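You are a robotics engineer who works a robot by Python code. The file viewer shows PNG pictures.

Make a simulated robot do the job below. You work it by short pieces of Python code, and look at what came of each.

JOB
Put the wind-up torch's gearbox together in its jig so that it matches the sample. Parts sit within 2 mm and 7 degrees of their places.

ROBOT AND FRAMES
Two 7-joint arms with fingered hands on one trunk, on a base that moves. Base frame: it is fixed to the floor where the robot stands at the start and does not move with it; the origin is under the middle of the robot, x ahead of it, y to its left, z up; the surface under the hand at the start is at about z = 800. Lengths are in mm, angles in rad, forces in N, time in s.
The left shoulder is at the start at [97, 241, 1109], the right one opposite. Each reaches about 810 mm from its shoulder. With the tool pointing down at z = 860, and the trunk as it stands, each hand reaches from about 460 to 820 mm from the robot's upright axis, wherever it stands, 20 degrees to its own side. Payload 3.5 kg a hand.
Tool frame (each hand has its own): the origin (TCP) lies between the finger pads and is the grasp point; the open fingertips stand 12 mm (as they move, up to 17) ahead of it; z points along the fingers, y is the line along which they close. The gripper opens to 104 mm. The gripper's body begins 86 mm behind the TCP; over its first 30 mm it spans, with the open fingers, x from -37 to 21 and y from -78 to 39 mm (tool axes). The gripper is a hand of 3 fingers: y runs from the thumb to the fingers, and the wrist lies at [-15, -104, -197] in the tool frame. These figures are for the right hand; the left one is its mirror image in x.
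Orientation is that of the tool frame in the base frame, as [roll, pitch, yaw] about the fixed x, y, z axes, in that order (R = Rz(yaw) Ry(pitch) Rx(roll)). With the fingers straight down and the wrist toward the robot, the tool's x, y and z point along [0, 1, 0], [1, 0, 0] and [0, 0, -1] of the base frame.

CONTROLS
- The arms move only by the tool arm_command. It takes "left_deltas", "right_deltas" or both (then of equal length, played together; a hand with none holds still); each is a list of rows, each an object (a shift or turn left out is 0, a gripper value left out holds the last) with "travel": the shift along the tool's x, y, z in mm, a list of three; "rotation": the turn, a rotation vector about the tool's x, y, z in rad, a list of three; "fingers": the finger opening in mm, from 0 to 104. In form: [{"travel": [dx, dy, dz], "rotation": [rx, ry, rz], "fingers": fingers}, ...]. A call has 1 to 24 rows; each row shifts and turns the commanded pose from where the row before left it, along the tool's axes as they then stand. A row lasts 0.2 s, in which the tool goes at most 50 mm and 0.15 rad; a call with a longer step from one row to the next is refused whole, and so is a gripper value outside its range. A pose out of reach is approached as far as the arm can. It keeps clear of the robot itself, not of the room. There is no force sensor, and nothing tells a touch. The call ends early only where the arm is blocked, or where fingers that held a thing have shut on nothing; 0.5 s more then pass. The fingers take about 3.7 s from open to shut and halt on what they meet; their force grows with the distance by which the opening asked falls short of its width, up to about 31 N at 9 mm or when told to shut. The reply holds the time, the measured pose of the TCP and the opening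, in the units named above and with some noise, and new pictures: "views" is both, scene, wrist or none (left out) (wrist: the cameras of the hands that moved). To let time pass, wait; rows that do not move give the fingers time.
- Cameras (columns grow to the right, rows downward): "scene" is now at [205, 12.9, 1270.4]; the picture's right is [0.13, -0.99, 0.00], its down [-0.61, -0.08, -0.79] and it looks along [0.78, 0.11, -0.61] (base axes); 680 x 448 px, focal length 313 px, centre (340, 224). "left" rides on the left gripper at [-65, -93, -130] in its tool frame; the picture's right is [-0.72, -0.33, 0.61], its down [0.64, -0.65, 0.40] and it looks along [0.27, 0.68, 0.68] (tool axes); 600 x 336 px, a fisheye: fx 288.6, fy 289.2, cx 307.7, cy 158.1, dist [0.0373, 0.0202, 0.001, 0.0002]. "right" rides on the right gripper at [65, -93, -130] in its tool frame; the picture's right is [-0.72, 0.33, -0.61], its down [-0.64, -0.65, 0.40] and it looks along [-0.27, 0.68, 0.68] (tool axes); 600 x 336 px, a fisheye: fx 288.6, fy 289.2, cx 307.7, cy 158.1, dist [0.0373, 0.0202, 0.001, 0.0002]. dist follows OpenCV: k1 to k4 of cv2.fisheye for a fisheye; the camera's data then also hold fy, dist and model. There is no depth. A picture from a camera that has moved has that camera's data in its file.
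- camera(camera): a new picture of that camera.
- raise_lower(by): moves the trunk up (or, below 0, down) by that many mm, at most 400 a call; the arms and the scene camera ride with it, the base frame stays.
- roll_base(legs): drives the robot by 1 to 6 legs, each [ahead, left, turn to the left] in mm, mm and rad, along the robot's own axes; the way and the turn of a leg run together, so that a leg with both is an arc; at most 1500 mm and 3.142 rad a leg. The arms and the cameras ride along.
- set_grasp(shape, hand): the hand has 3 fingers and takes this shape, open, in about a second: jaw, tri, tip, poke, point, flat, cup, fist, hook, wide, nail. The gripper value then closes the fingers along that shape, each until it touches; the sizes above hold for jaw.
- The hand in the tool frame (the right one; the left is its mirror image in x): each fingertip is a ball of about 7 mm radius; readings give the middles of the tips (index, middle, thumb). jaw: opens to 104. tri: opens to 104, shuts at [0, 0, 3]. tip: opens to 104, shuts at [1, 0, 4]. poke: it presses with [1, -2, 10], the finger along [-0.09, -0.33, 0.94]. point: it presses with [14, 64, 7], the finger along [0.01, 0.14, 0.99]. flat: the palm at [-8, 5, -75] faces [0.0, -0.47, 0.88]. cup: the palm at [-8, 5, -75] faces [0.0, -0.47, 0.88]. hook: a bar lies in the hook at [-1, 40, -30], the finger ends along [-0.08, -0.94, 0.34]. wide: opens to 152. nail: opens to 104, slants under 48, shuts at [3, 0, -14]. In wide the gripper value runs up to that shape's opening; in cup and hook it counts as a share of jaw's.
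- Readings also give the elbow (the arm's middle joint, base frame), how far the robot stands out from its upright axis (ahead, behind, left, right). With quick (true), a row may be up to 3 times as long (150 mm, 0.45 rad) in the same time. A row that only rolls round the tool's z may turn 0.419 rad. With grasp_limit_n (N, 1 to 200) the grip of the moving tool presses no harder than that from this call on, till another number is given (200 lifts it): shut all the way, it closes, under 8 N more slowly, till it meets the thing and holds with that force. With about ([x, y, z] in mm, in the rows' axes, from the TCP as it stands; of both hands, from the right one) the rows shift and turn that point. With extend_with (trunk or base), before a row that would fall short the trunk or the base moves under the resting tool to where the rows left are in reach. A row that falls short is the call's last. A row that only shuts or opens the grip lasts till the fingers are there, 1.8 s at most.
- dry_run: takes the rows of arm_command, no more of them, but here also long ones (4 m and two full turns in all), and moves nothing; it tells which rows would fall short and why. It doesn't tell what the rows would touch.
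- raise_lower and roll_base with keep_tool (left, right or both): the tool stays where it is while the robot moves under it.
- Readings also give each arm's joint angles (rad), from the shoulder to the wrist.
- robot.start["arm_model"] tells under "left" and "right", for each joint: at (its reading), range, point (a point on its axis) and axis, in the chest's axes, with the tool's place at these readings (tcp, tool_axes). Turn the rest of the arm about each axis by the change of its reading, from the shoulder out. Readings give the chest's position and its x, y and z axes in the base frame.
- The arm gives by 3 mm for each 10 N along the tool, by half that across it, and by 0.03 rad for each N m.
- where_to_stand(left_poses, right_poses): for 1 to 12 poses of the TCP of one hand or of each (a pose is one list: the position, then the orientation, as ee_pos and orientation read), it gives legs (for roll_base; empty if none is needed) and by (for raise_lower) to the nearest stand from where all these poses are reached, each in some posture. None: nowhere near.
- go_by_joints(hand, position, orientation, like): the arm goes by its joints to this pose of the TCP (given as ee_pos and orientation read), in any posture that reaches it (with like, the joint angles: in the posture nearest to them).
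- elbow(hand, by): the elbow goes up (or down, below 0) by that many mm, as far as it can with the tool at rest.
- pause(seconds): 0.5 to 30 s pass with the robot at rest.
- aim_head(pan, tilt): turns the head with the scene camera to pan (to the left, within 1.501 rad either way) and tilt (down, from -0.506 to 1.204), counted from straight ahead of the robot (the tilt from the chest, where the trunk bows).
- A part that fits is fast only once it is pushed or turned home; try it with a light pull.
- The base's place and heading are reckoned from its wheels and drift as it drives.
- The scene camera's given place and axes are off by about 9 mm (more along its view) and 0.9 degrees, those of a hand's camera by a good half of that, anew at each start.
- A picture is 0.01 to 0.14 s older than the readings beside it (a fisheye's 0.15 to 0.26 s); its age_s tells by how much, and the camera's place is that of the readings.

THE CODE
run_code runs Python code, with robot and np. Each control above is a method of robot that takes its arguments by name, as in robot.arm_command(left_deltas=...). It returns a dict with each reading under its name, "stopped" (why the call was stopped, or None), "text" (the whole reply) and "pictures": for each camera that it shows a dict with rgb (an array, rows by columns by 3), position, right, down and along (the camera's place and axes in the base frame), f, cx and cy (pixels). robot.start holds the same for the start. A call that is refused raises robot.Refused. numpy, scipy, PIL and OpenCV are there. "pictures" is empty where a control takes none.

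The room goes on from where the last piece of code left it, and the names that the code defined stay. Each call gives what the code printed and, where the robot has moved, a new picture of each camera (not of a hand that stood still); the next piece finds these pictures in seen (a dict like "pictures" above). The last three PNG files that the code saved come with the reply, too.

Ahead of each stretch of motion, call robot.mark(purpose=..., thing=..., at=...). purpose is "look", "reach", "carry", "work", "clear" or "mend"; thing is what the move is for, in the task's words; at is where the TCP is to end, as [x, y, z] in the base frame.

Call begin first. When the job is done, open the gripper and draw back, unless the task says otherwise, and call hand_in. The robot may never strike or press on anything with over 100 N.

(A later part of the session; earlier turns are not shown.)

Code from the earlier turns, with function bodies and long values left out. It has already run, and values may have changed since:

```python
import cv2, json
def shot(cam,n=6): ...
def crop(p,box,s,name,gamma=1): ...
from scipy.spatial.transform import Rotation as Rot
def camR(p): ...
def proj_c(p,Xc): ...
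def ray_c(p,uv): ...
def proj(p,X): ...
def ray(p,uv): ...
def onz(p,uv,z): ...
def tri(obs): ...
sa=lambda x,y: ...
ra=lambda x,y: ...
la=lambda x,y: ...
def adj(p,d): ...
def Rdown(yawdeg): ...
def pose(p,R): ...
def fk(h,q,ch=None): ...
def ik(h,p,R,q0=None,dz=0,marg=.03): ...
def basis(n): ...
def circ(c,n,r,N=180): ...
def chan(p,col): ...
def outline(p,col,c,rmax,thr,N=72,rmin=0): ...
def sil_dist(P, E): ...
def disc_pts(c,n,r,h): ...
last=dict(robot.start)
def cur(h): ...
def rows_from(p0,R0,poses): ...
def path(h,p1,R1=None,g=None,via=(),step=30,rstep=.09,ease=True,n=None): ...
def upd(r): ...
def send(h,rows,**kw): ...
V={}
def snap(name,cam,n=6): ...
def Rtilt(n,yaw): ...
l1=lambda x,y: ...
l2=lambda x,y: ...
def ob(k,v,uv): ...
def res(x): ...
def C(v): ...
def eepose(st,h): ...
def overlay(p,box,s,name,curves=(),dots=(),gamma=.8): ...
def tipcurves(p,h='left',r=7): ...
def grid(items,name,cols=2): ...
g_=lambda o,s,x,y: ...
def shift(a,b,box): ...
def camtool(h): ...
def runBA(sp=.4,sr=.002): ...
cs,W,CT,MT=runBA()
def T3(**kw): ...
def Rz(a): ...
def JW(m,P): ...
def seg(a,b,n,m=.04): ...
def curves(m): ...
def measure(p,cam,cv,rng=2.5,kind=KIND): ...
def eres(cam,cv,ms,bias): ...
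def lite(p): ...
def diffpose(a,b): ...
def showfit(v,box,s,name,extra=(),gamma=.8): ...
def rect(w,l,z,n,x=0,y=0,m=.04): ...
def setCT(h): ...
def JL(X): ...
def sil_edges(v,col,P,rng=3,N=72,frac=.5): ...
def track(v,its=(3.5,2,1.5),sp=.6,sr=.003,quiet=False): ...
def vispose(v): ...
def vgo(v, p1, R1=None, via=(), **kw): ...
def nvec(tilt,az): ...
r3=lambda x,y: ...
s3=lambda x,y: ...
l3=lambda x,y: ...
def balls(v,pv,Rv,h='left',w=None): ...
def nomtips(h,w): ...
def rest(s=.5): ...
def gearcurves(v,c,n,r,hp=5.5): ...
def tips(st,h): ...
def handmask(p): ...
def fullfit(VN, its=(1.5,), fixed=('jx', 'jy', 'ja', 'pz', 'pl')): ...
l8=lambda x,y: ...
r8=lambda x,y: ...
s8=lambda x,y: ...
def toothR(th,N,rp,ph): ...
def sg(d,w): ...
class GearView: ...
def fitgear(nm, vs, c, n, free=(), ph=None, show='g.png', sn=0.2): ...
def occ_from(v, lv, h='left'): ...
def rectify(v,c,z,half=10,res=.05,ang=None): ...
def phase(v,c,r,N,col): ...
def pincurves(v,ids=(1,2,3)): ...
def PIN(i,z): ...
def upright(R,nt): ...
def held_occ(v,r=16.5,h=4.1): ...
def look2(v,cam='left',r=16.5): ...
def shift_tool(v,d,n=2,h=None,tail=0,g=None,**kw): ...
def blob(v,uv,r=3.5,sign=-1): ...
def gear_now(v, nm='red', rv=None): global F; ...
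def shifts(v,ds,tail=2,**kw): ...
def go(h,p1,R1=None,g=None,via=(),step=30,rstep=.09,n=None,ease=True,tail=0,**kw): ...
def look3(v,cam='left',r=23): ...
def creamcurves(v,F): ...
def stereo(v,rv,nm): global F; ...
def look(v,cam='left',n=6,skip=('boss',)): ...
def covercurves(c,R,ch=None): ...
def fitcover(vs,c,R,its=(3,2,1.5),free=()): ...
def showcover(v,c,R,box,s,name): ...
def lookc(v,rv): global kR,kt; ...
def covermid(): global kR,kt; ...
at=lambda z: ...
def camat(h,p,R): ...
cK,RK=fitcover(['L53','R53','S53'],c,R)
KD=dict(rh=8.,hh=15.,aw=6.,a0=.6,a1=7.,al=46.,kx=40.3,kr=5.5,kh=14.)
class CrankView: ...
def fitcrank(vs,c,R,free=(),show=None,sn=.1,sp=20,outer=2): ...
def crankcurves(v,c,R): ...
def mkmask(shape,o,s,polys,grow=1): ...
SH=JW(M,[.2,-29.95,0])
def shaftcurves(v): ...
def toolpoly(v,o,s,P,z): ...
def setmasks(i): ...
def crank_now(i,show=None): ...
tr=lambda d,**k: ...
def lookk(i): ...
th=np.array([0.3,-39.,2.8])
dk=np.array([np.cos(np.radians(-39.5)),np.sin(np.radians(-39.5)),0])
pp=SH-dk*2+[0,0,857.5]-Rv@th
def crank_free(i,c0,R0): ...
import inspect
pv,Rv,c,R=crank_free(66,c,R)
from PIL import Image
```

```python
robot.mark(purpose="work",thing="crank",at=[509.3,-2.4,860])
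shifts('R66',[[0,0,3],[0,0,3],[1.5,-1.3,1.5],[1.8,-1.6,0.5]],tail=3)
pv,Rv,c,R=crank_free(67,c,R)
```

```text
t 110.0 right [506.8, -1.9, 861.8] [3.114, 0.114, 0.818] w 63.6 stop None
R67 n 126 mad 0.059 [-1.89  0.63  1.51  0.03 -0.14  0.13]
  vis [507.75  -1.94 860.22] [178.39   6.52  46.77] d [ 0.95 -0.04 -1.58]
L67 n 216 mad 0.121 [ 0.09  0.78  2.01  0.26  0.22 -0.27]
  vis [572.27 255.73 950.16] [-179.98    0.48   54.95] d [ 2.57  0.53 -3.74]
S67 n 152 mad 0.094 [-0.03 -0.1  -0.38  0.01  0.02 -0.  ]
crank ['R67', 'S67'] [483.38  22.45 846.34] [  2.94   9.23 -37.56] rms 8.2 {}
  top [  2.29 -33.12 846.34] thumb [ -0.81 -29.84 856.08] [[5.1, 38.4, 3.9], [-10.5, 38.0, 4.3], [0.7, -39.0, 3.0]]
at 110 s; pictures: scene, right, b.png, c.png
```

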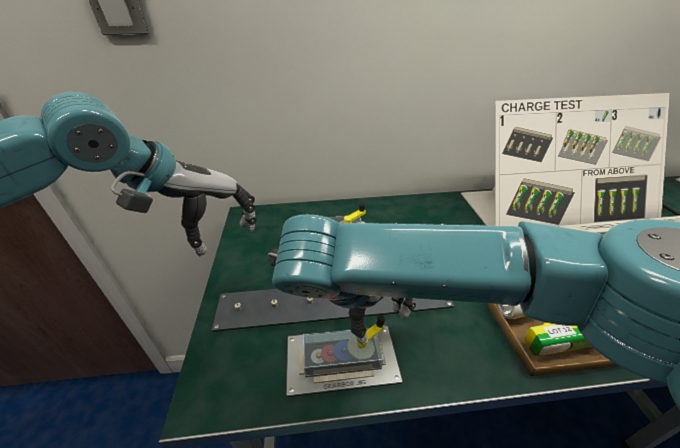

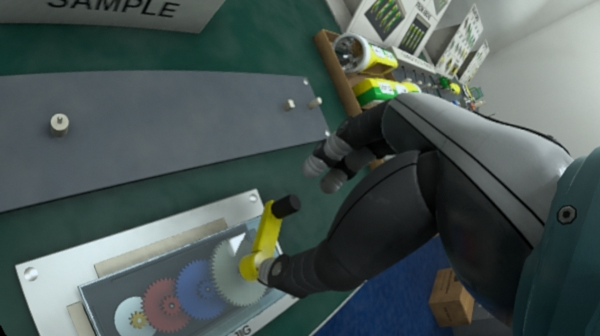

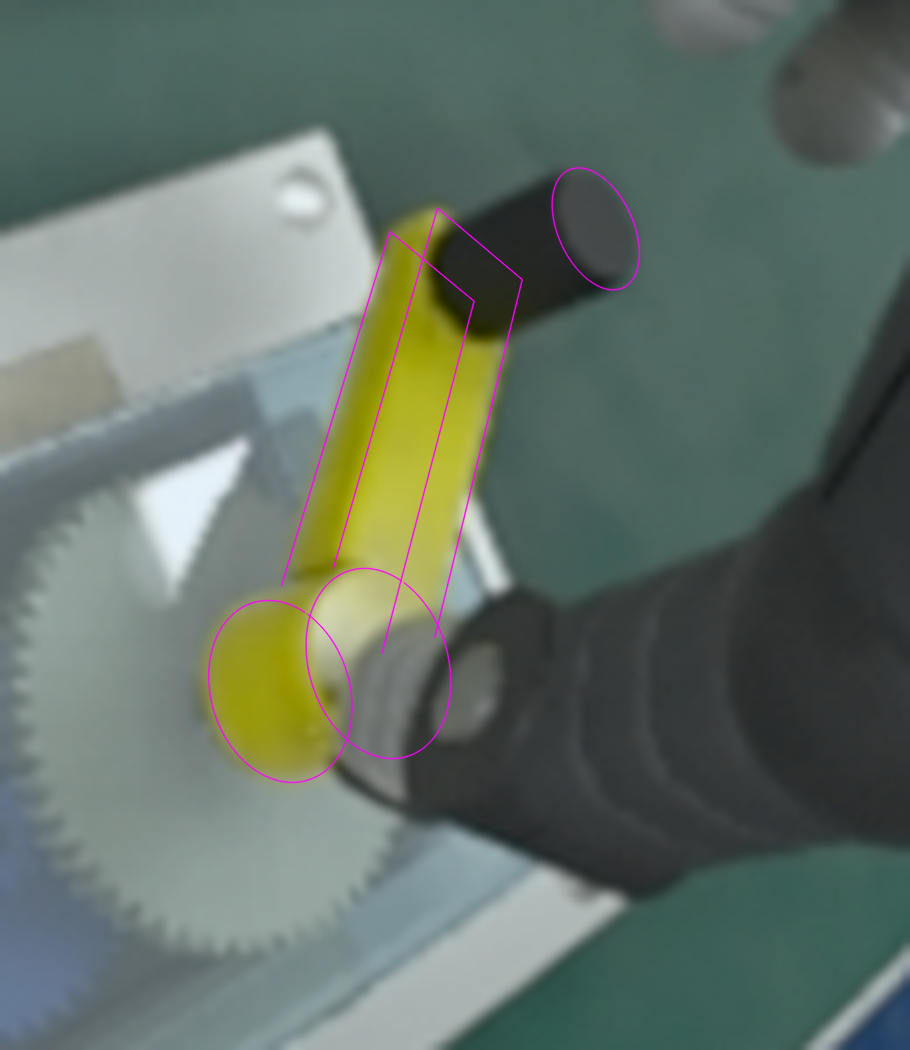

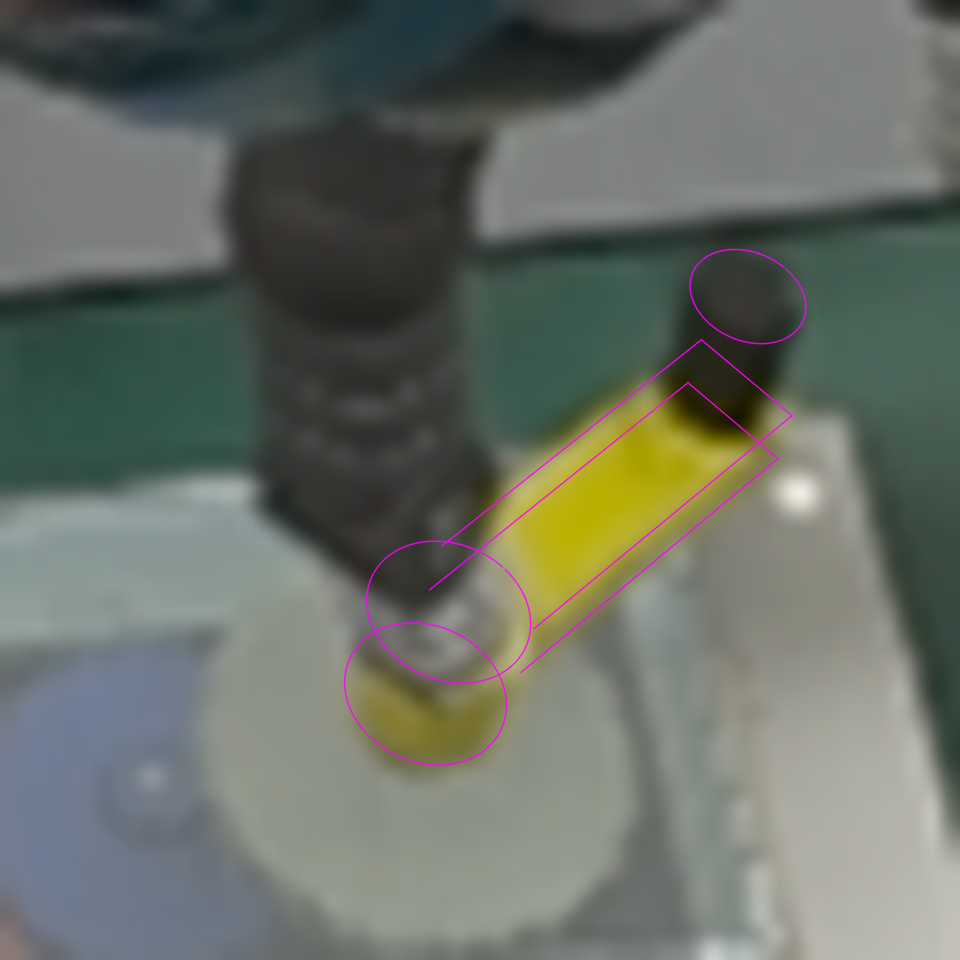

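```python
def tile(vs,X,half,S,name,nc=4,gamma=.8):
    ims=[]
    for v in vs:
        cam=cs[v];Xv=X(v) if callable(X) else X
        u=proj(cam,np.array([Xv]))[0];d=np.linalg.norm(Xv-cam['position']);hp=half*cam['f']/d
        M=np.array([[S/(2*hp),0,S/2-u[0]*S/(2*hp)],[0,S/(2*hp),S/2-u[1]*S/(2*hp)]])
        a=(255*(V[v]['rgb']/255.)**gamma).astype(np.uint8)
        im=cv2.warpAffine(a,M,(S,S),flags=cv2.INTER_LANCZOS4);cv2.putText(im,v,(4,18),0,.6,(255,0,0),2);ims.append(im)
    while len(ims)%nc: ims.append(ims[0]*0)
    Image.fromarray(np.concatenate([np.concatenate(ims[i:i+nc],1) for i in range(0,len(ims),nc)])).save(name)
vs=[v for v in V if v in cs and v[0] in 'LR' and 36<=int(v[1:])<=56]
print(vs)
tile([v for v in vs if v[0]=='R'][:20],SH+[0,0,836],25,300,'a.png',5)
tile([v for v in vs if v[0]=='L'][:20],SH+[0,0,836],25,300,'b.png',5)
tile([v for v in V if v in cs and v[0]=='R' and int(v[1:])>=56],SH+[8,-6,840],38,380,'c.png',4)
```

```text
['L36', 'R36', 'L37', 'R37', 'L38', 'R38', 'L39', 'R39', 'L40', 'R40', 'L41', 'L42', 'L43', 'R43', 'L44', 'R44', 'L45', 'R45', 'L46', 'R46', 'L47', 'R47', 'L48', 'R48', 'L49', 'R49', 'L50', 'R50', 'L51', 'R51', 'L52', 'R52', 'L53', 'R53', 'R54', 'L54', 'R55', 'R56']
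at 110 s; pictures: a.png, b.png, c.png
```

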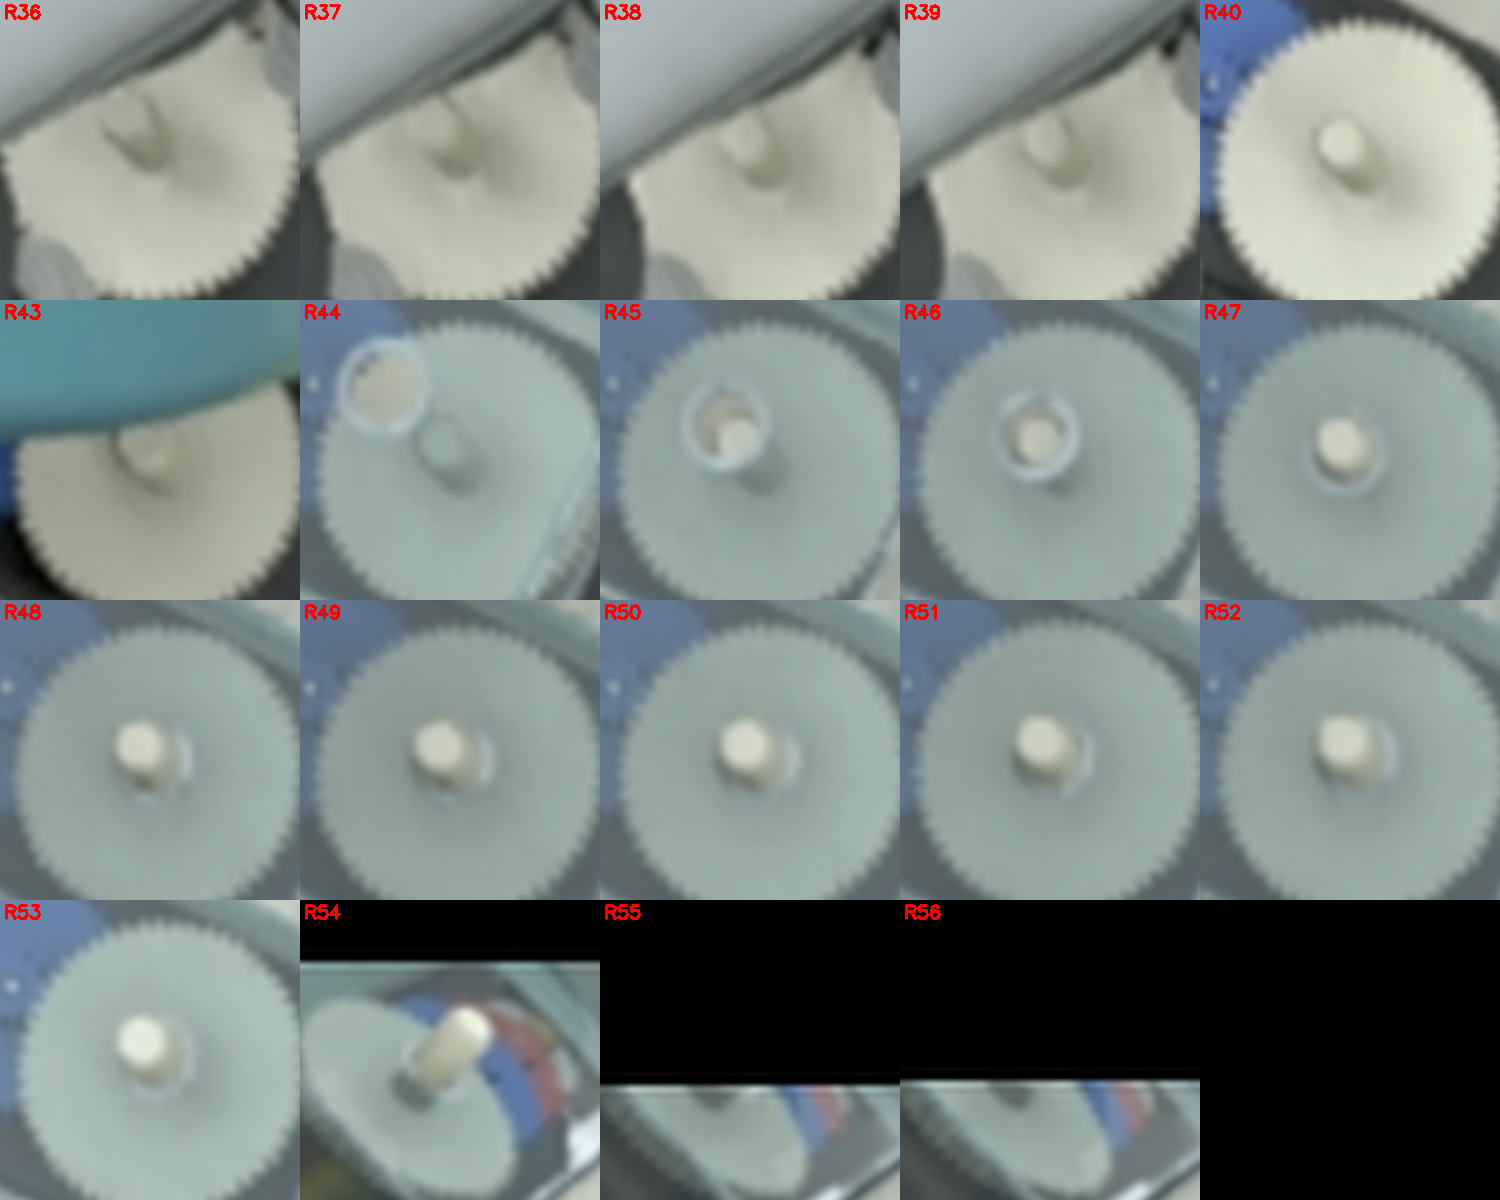

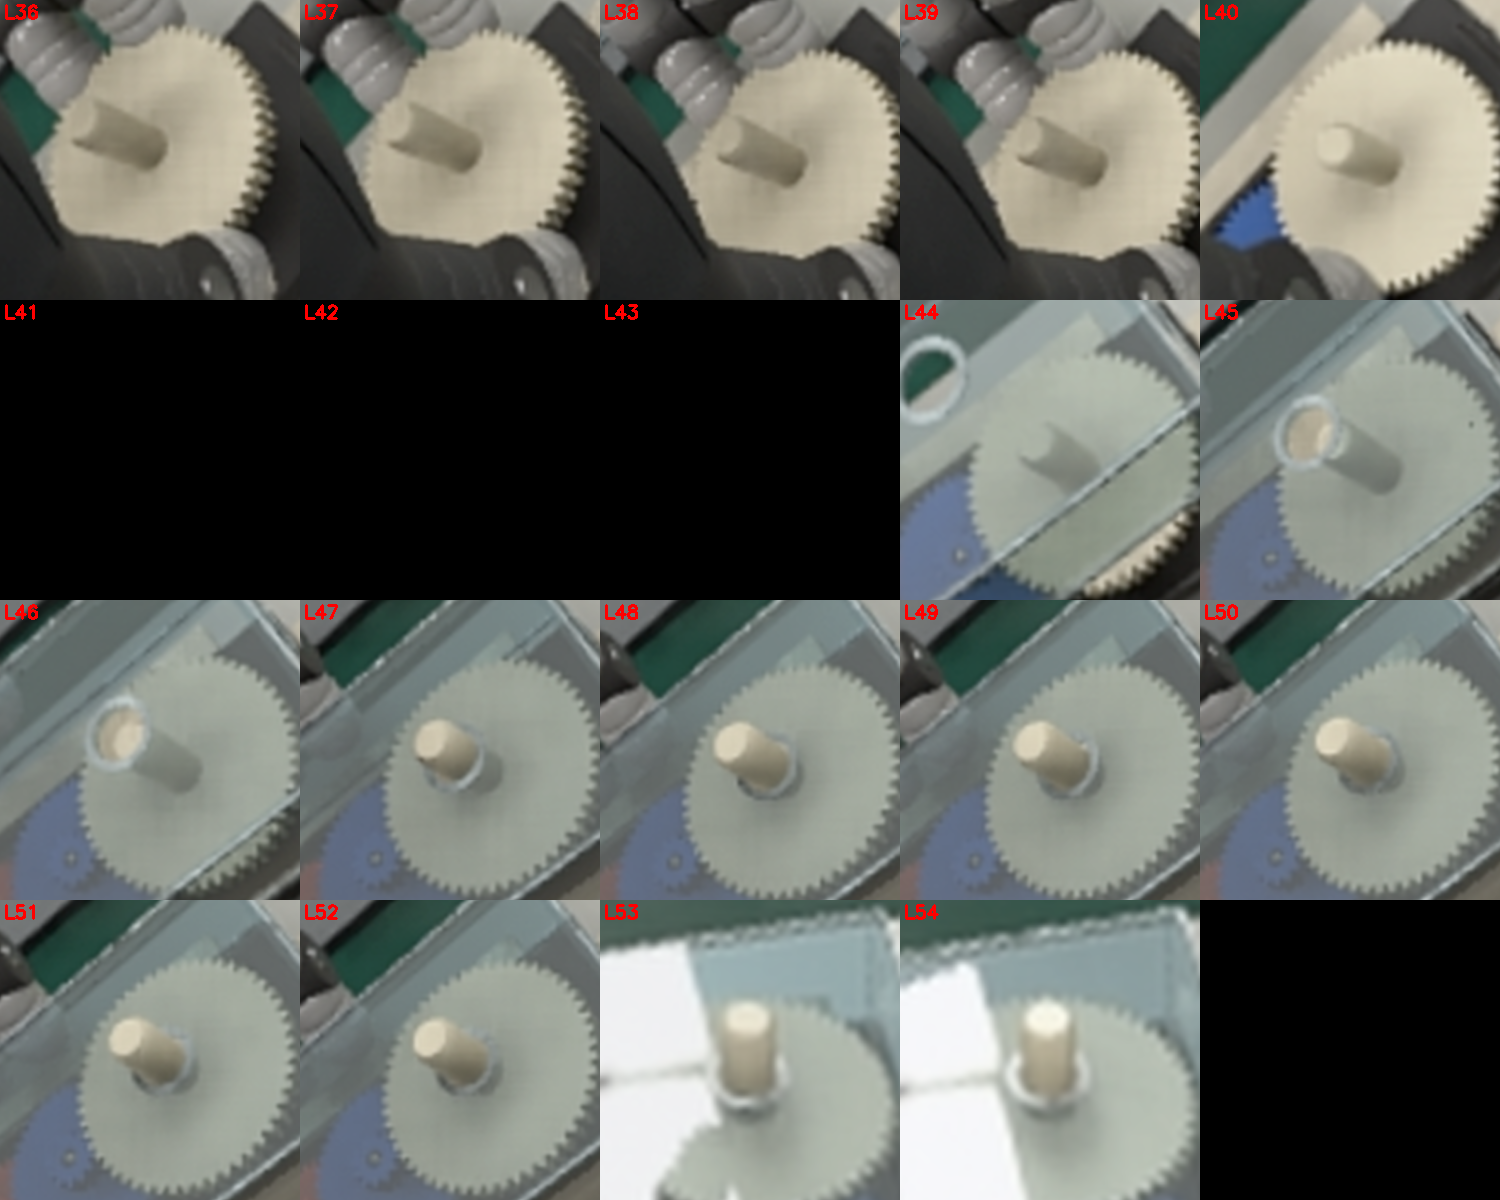

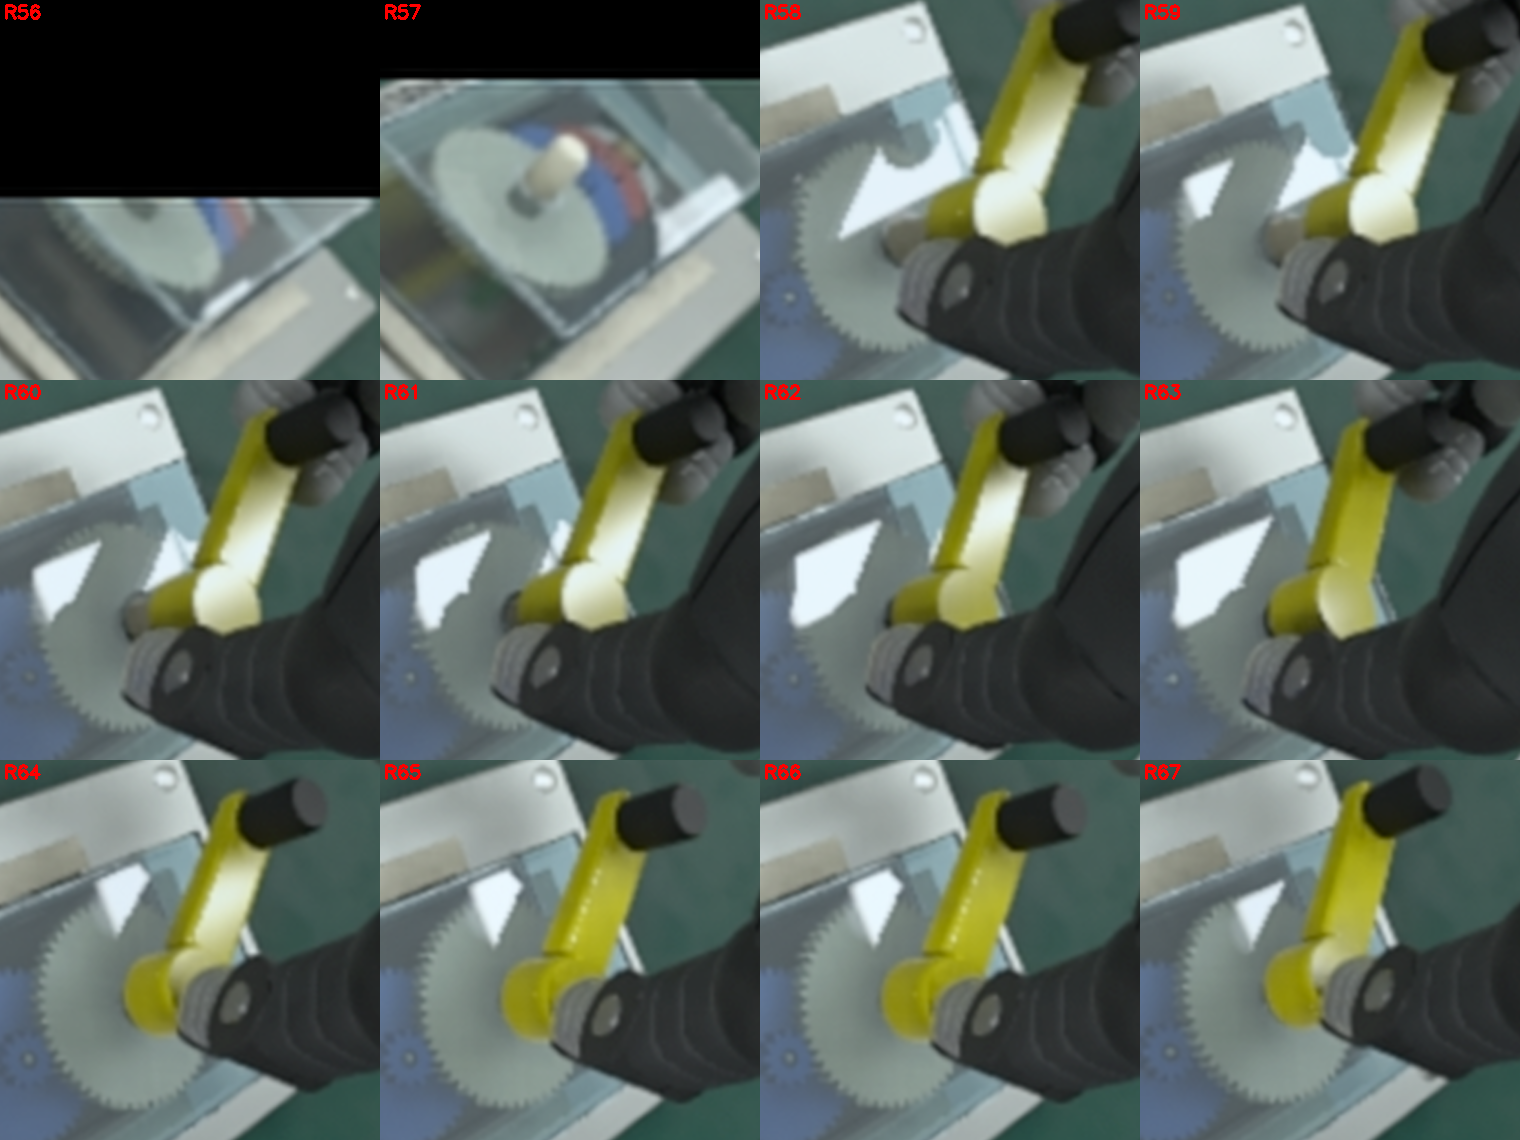

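```python
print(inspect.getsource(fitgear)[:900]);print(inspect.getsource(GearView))
tile(['R63','R64','R66','R67'],SH+[0,0,826],32,700,'a.png',2,gamma=1)
tile(['S53','S64','S66','S67'],SH+[0,0,826],40,600,'b.png',2,gamma=1)
tile(['L54','L64','L66','L67'],SH+[0,0,826],50,600,'c.png',2,gamma=1)
```

```text
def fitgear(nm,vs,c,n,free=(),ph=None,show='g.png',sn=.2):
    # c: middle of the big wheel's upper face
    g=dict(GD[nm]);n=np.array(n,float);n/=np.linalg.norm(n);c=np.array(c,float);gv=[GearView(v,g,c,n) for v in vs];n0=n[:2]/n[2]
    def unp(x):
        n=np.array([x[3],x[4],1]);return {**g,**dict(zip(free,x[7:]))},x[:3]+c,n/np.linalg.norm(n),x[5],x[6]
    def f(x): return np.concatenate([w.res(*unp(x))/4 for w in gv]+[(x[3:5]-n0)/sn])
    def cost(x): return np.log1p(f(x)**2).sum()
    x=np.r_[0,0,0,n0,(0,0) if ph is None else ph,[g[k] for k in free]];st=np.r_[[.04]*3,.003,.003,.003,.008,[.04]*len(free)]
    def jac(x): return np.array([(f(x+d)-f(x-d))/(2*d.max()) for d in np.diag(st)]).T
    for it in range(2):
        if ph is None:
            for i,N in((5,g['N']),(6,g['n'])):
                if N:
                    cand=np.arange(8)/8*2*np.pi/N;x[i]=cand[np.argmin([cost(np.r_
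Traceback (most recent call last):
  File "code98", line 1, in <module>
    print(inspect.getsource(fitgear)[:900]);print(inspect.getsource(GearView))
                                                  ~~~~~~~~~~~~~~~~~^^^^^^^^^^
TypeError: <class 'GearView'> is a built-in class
at 110 s; pictures: none, as the robot has not moved
```

```python
tile(['R63','R64','R66','R67'],SH+[0,0,826],32,700,'a.png',2,gamma=1)
tile(['S53','S64','S66','S67'],SH+[0,0,826],40,600,'b.png',2,gamma=1)
tile(['L54','L64','L66','L67'],SH+[0,0,826],50,600,'c.png',2,gamma=1)
```

```text
at 110 s; pictures: a.png, b.png, c.png
```

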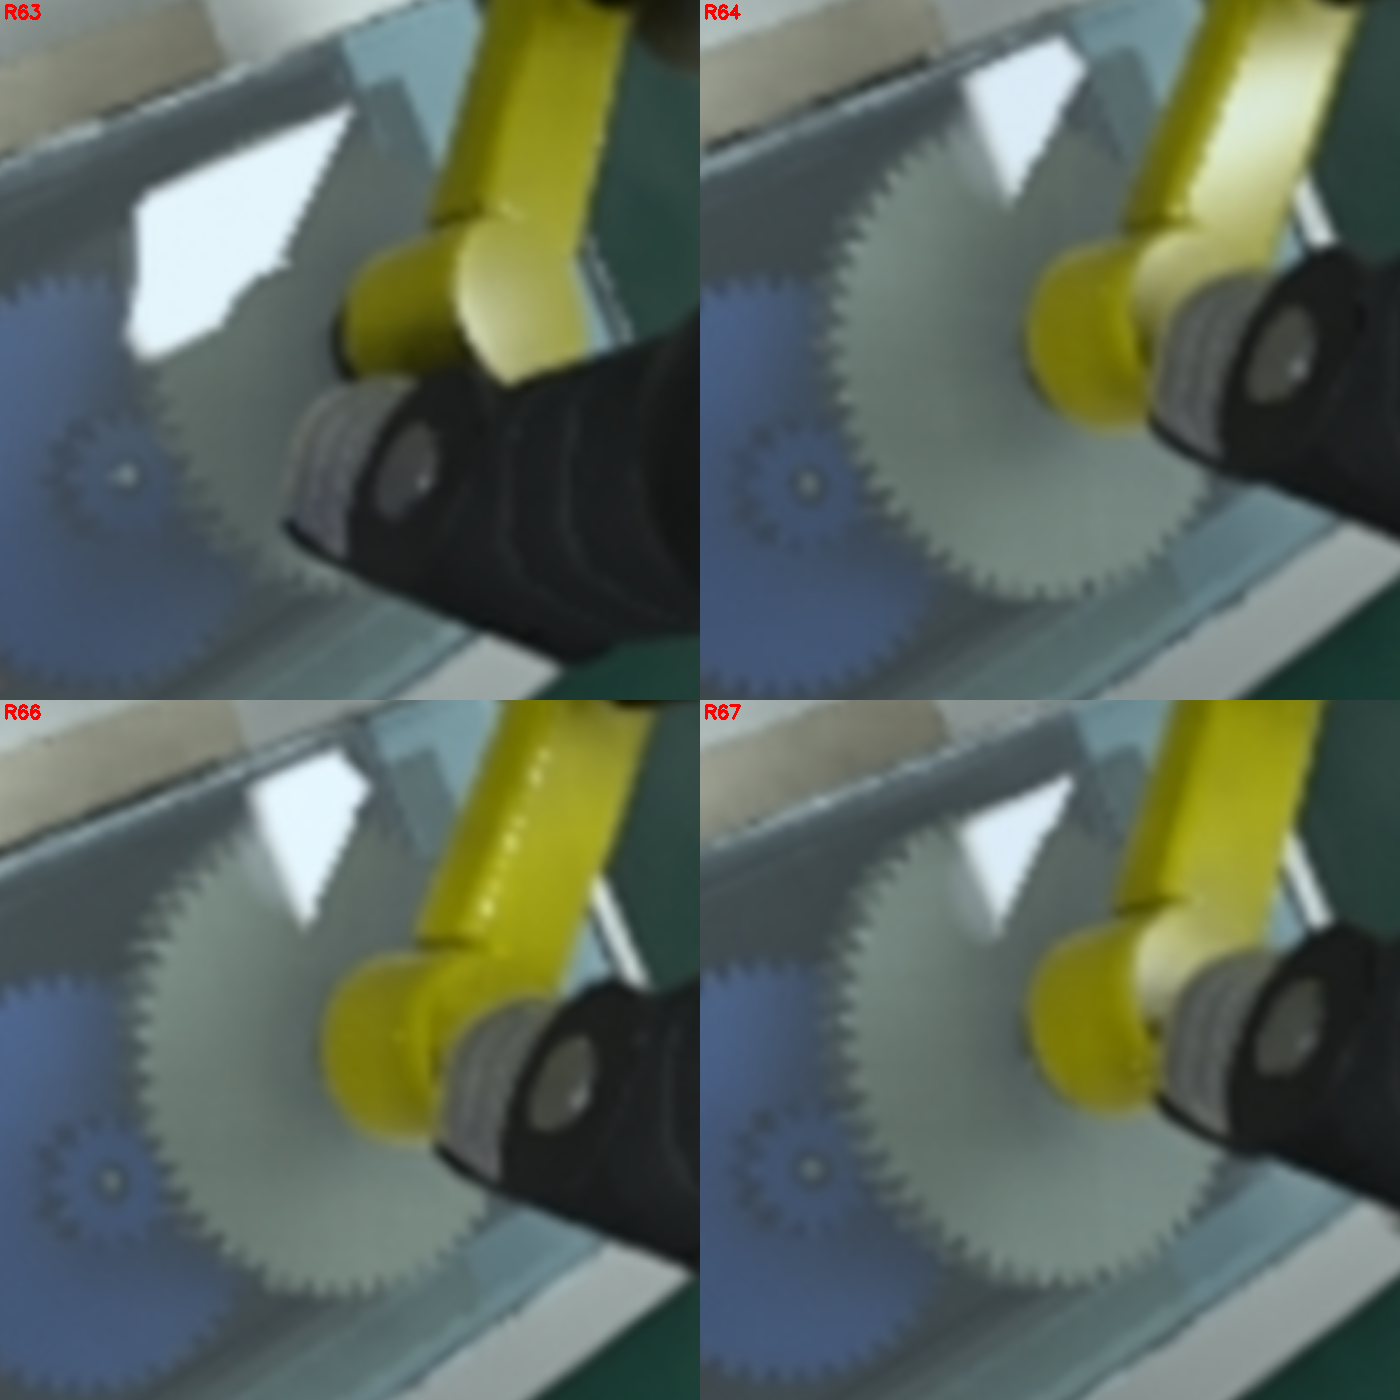

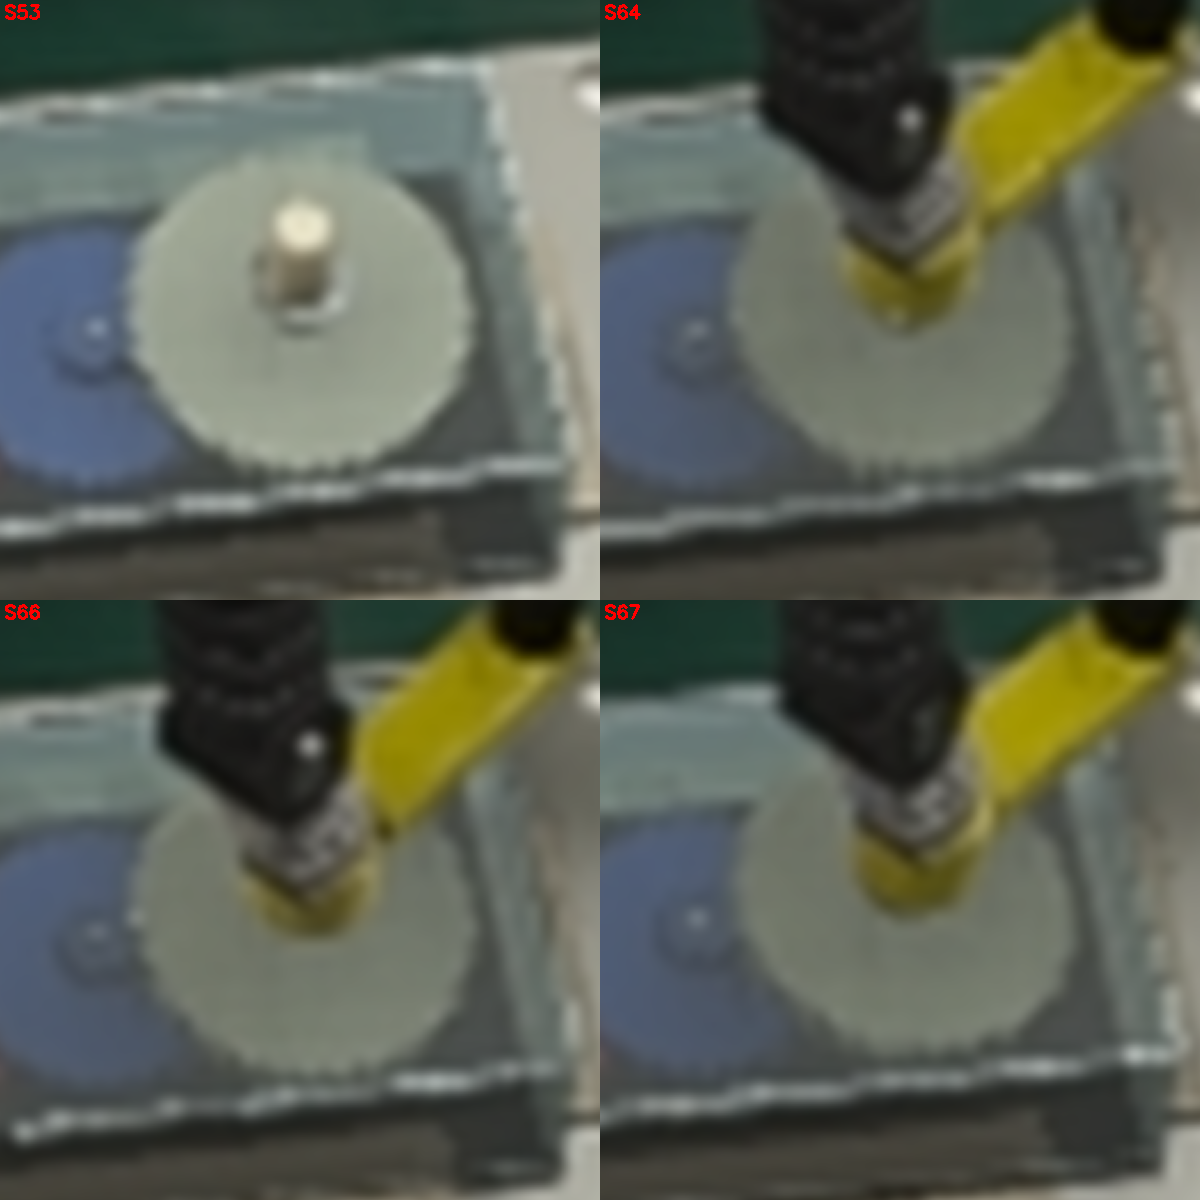

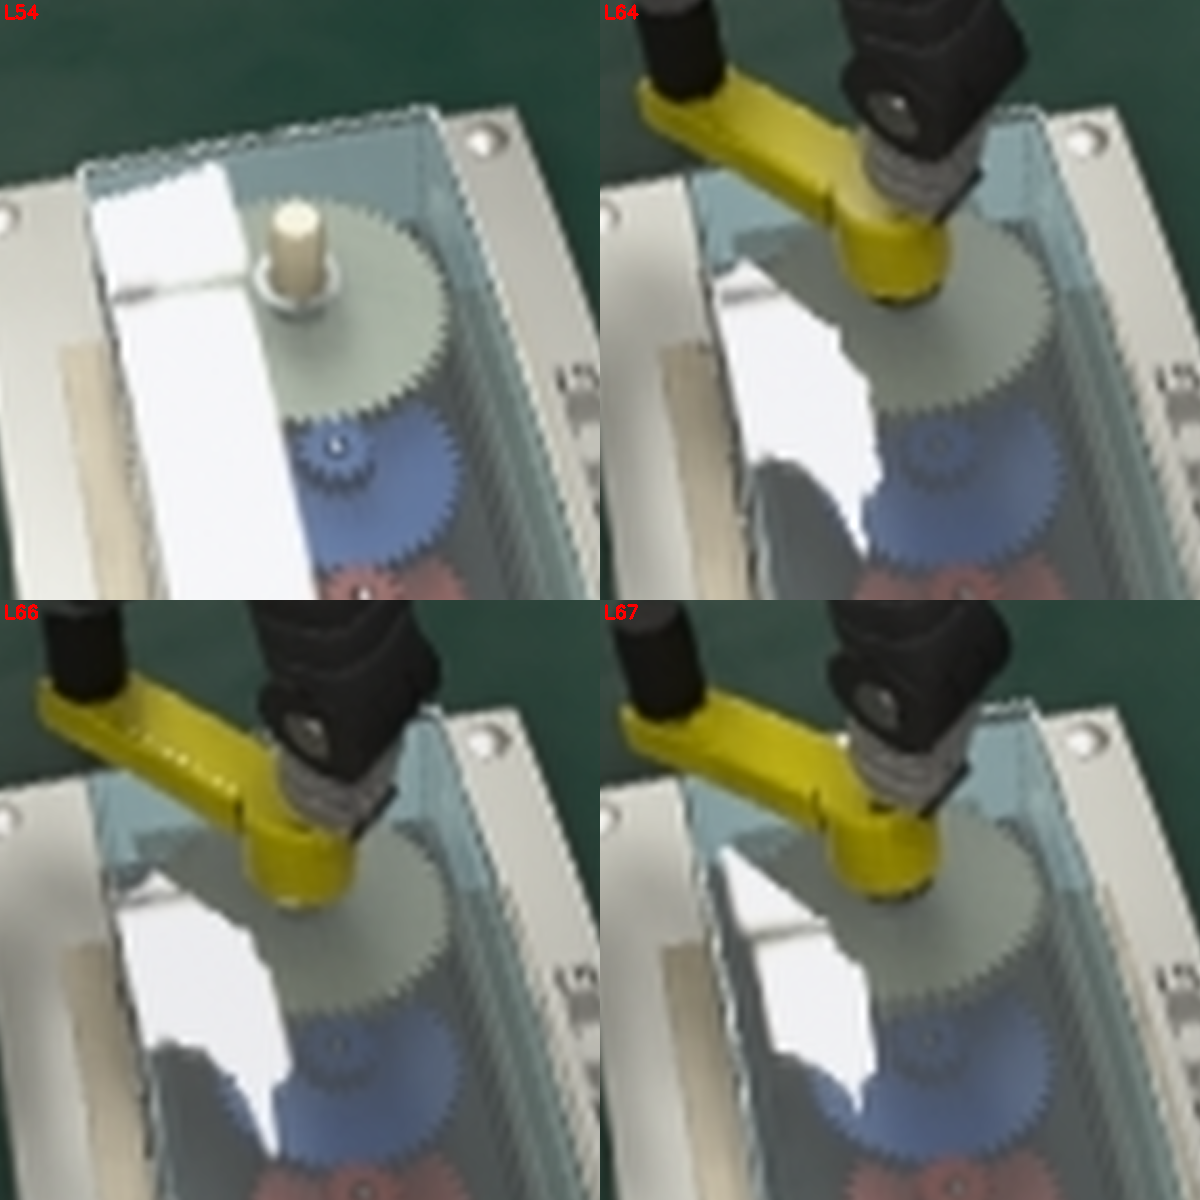

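```python
def hullmask(v,balls_,grow=1):
    cam=cs[v];P=np.concatenate([proj(cam,circ(X,X-cam['position'],r,24)) for X,r in balls_])
    return mkmask(V[v]['rgb'].shape[:2],(0,0),1,[cv2.convexHull((P+.5).astype(np.float32))[:,0]],grow)
def thumbmask(v,i):
    pv,Rv=vispose('R%d'%i);T=pv+Rv@th
    return hullmask(v,((T,9.),(T+Rv@[0,-5,-10],12),(T+Rv@[0,-14,-30],13)),0)
def yellowmask(v):
    a=V[v]['rgb'].astype(float);m=((a[...,1]-a[...,2])/(a[...,1]+1)>.3)&(a[...,0]>.8*a[...,1]);return cv2.dilate(m.astype(np.uint8),np.ones((5,5),np.uint8))
def glare(v):
    a=V[v]['rgb'];return cv2.dilate((a.min(-1)>200).astype(np.uint8),np.ones((7,7),np.uint8))
def fitall(i,c,R,nv=None,show=None,tm=True):
    vs=['R%d'%i,'L%d'%i,'S%d'%i];old={}
    for v in vs:
        if tm and V[v].get('mask') is None: V[v]['mask']=thumbmask(v,i)
        old[v]=handmask(V[v]).copy()
    ck,Rk=fitcover(vs,cK,RK)
    c,R=fitcrank(vs,c,R,outer=2);print('   top',JL(c),'bottom',JL(c-R[:,2]*KD['hh']),'tilt',np.degrees(R[:2,2]))
    for v in vs: V[v]['mask']=((old[v]>0)|(yellowmask(v)>0)|(glare(v)>0)).astype(np.uint8)
    Fq=fitgear('cream',vs,SH+[0,0,824.6]+(ck-cK)*[1,1,0],[0,0,1] if nv is None else nv,show=show);print('   gear',JL(Fq['c']))
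    for v in vs: V[v]['mask']=old[v]
    return ck,Rk,c,R,Fq
print('ref cover',JL(cK))
A67=fitall(67,c,R,R[:,2]*.5+[0,0,.5],show='g.png')
A66=fitall(66,[479.7,23.89,845.92],Rot.from_euler('xyz',[5,1.8,-38.3],degrees=True).as_matrix())
```

```text
ref cover [  0.1    0.06 831.06]
cover ['R67', 'L67', 'S67'] c [  0.93  -0.58 832.06] rot [ 0.12  1.32 -0.38] hole [  0.73 -30.57 831.99] n 300 mad 0.19 []
crank ['R67', 'L67', 'S67'] [483.42  22.48 846.42] [  2.89   9.18 -37.5 ] rms 8.4 {}
   top [  2.34 -33.11 846.42] bottom [  1.6  -31.17 834.21] tilt [ 5.49 -7.85]
cream ['R67', 'L67', 'S67'] c [481.6   23.87 824.76] tilt [  5.99 -16.11] ph [0.99 0.  ] {} rms 11.93
   gear [  0.91 -31.32 824.76]
cover ['R66', 'L66', 'S66'] c [ -0.19  -0.2  831.39] rot [-0.6  -0.76 -0.18] hole [ -0.29 -30.19 831.71] n 278 mad 0.21 []
crank ['R66', 'L66', 'S66'] [479.8   23.83 845.72] [  5.11   1.73 -38.33] rms 8.7 {}
   top [ -0.85 -30.91 845.72] bottom [ -0.2  -29.94 833.4 ] tilt [-1.81 -5.08]
cream ['R66', 'L66', 'S66'] c [478.44  25.57 819.92] tilt [ 13.25 -27.58] ph [-0.77  0.  ] {} rms 8.93
   gear [ -1.74 -28.89 819.92]
at 110 s; pictures: g.png
```

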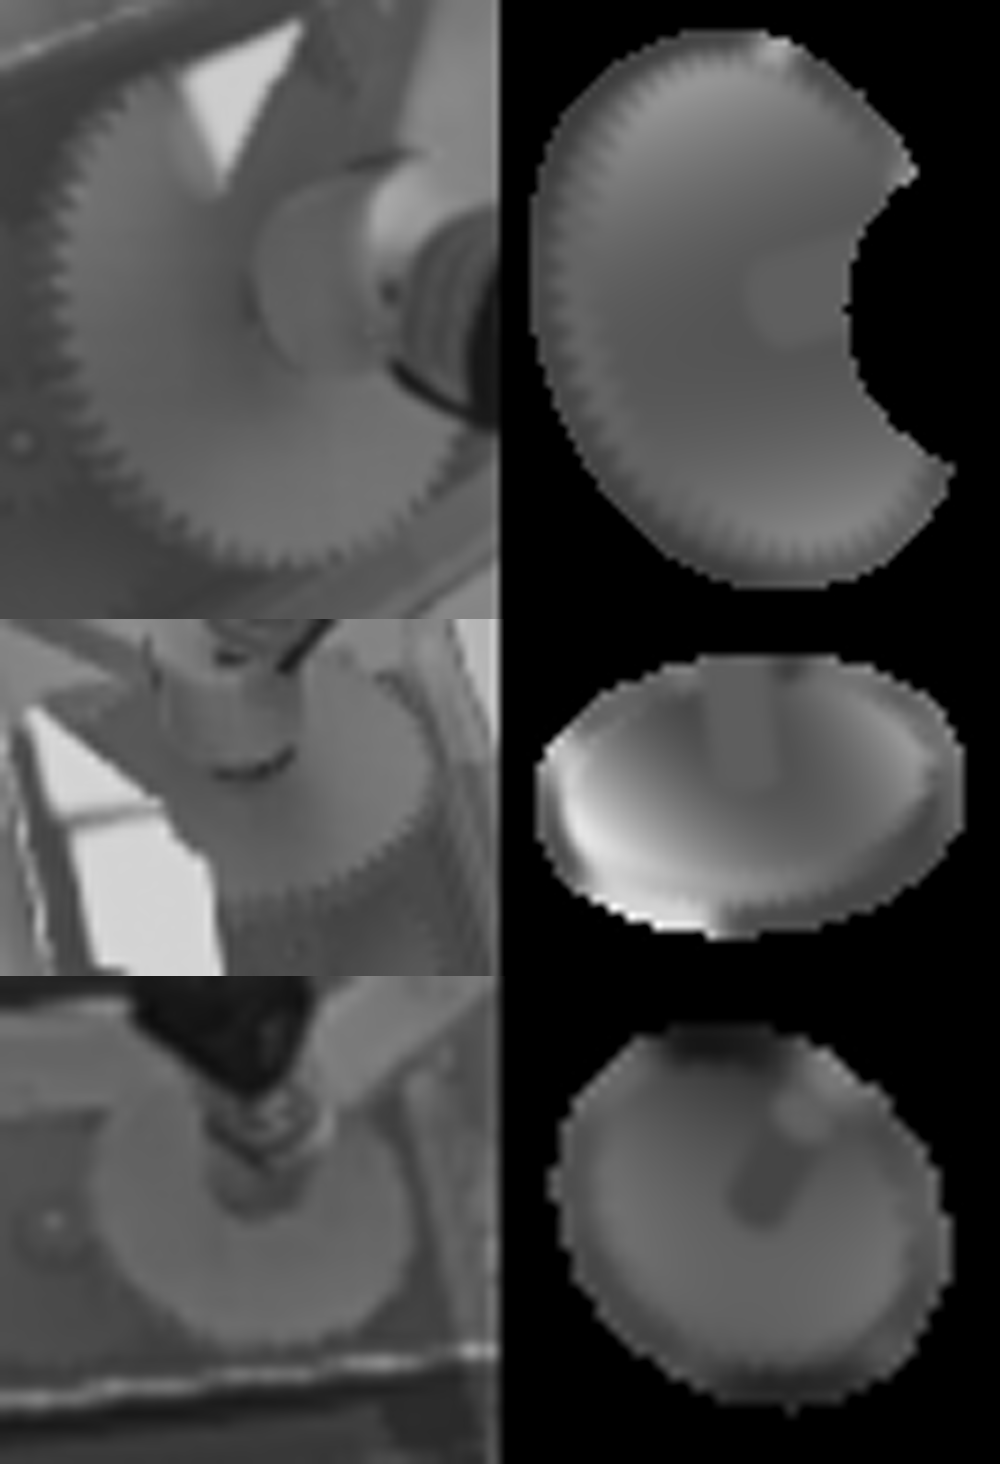

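```python
_hm=handmask
def handmask(p):
    m=_hm(p)
    return m if p.get('xmask') is None else (m|p['xmask']).astype(np.uint8)
def gearonly(i,c0,n0,show=None,tm=True,nm='cream',vs=None):
    vs=vs or ['R%d'%i,'L%d'%i,'S%d'%i]
    for v in vs: V[v]['xmask']=(yellowmask(v)|glare(v)|(cv2.dilate(thumbmask(v,i),np.ones((5,5),np.uint8)) if tm else 0)).astype(np.uint8)
    Fq=fitgear(nm,vs,c0,n0,show=show,sn=.1);print('   gear',JL(Fq['c']))
    for v in vs: V[v]['xmask']=None
    return Fq
g67=gearonly(67,SH+[1.2,0,824.8],[.05,-.07,1],'g.png')
g66=gearonly(66,SH+[0,0,824.6],[0,-.03,1],'h.png')
g64=gearonly(64,SH+[0,0,824.6],[0.03,-.05,1])
tile(['R64','R66','R67','L64','L66','L67','S64','S66','S67'],cK*[1,1,0]+[0,0,820],80,520,'a.png',3,gamma=.9)
```

```text
cream ['R67', 'L67', 'S67'] c [481.11  25.3  824.92] tilt [  4.06 -11.53] ph [-0.25  0.  ] {} rms 3.94
   gear [  0.79 -29.81 824.92]
cream ['R66', 'L66', 'S66'] c [480.45  24.64 824.53] tilt [-2.04 -3.94] ph [0.23 0.  ] {} rms 3.73
   gear [ -0.01 -30.28 824.53]
cream ['R64', 'L64', 'S64'] c [480.37  24.98 824.45] tilt [ 2.13 -5.42] ph [0.41 0.  ] {} rms 3.42
   gear [ -0.01 -29.93 824.45]
at 110 s; pictures: g.png, h.png, a.png
```

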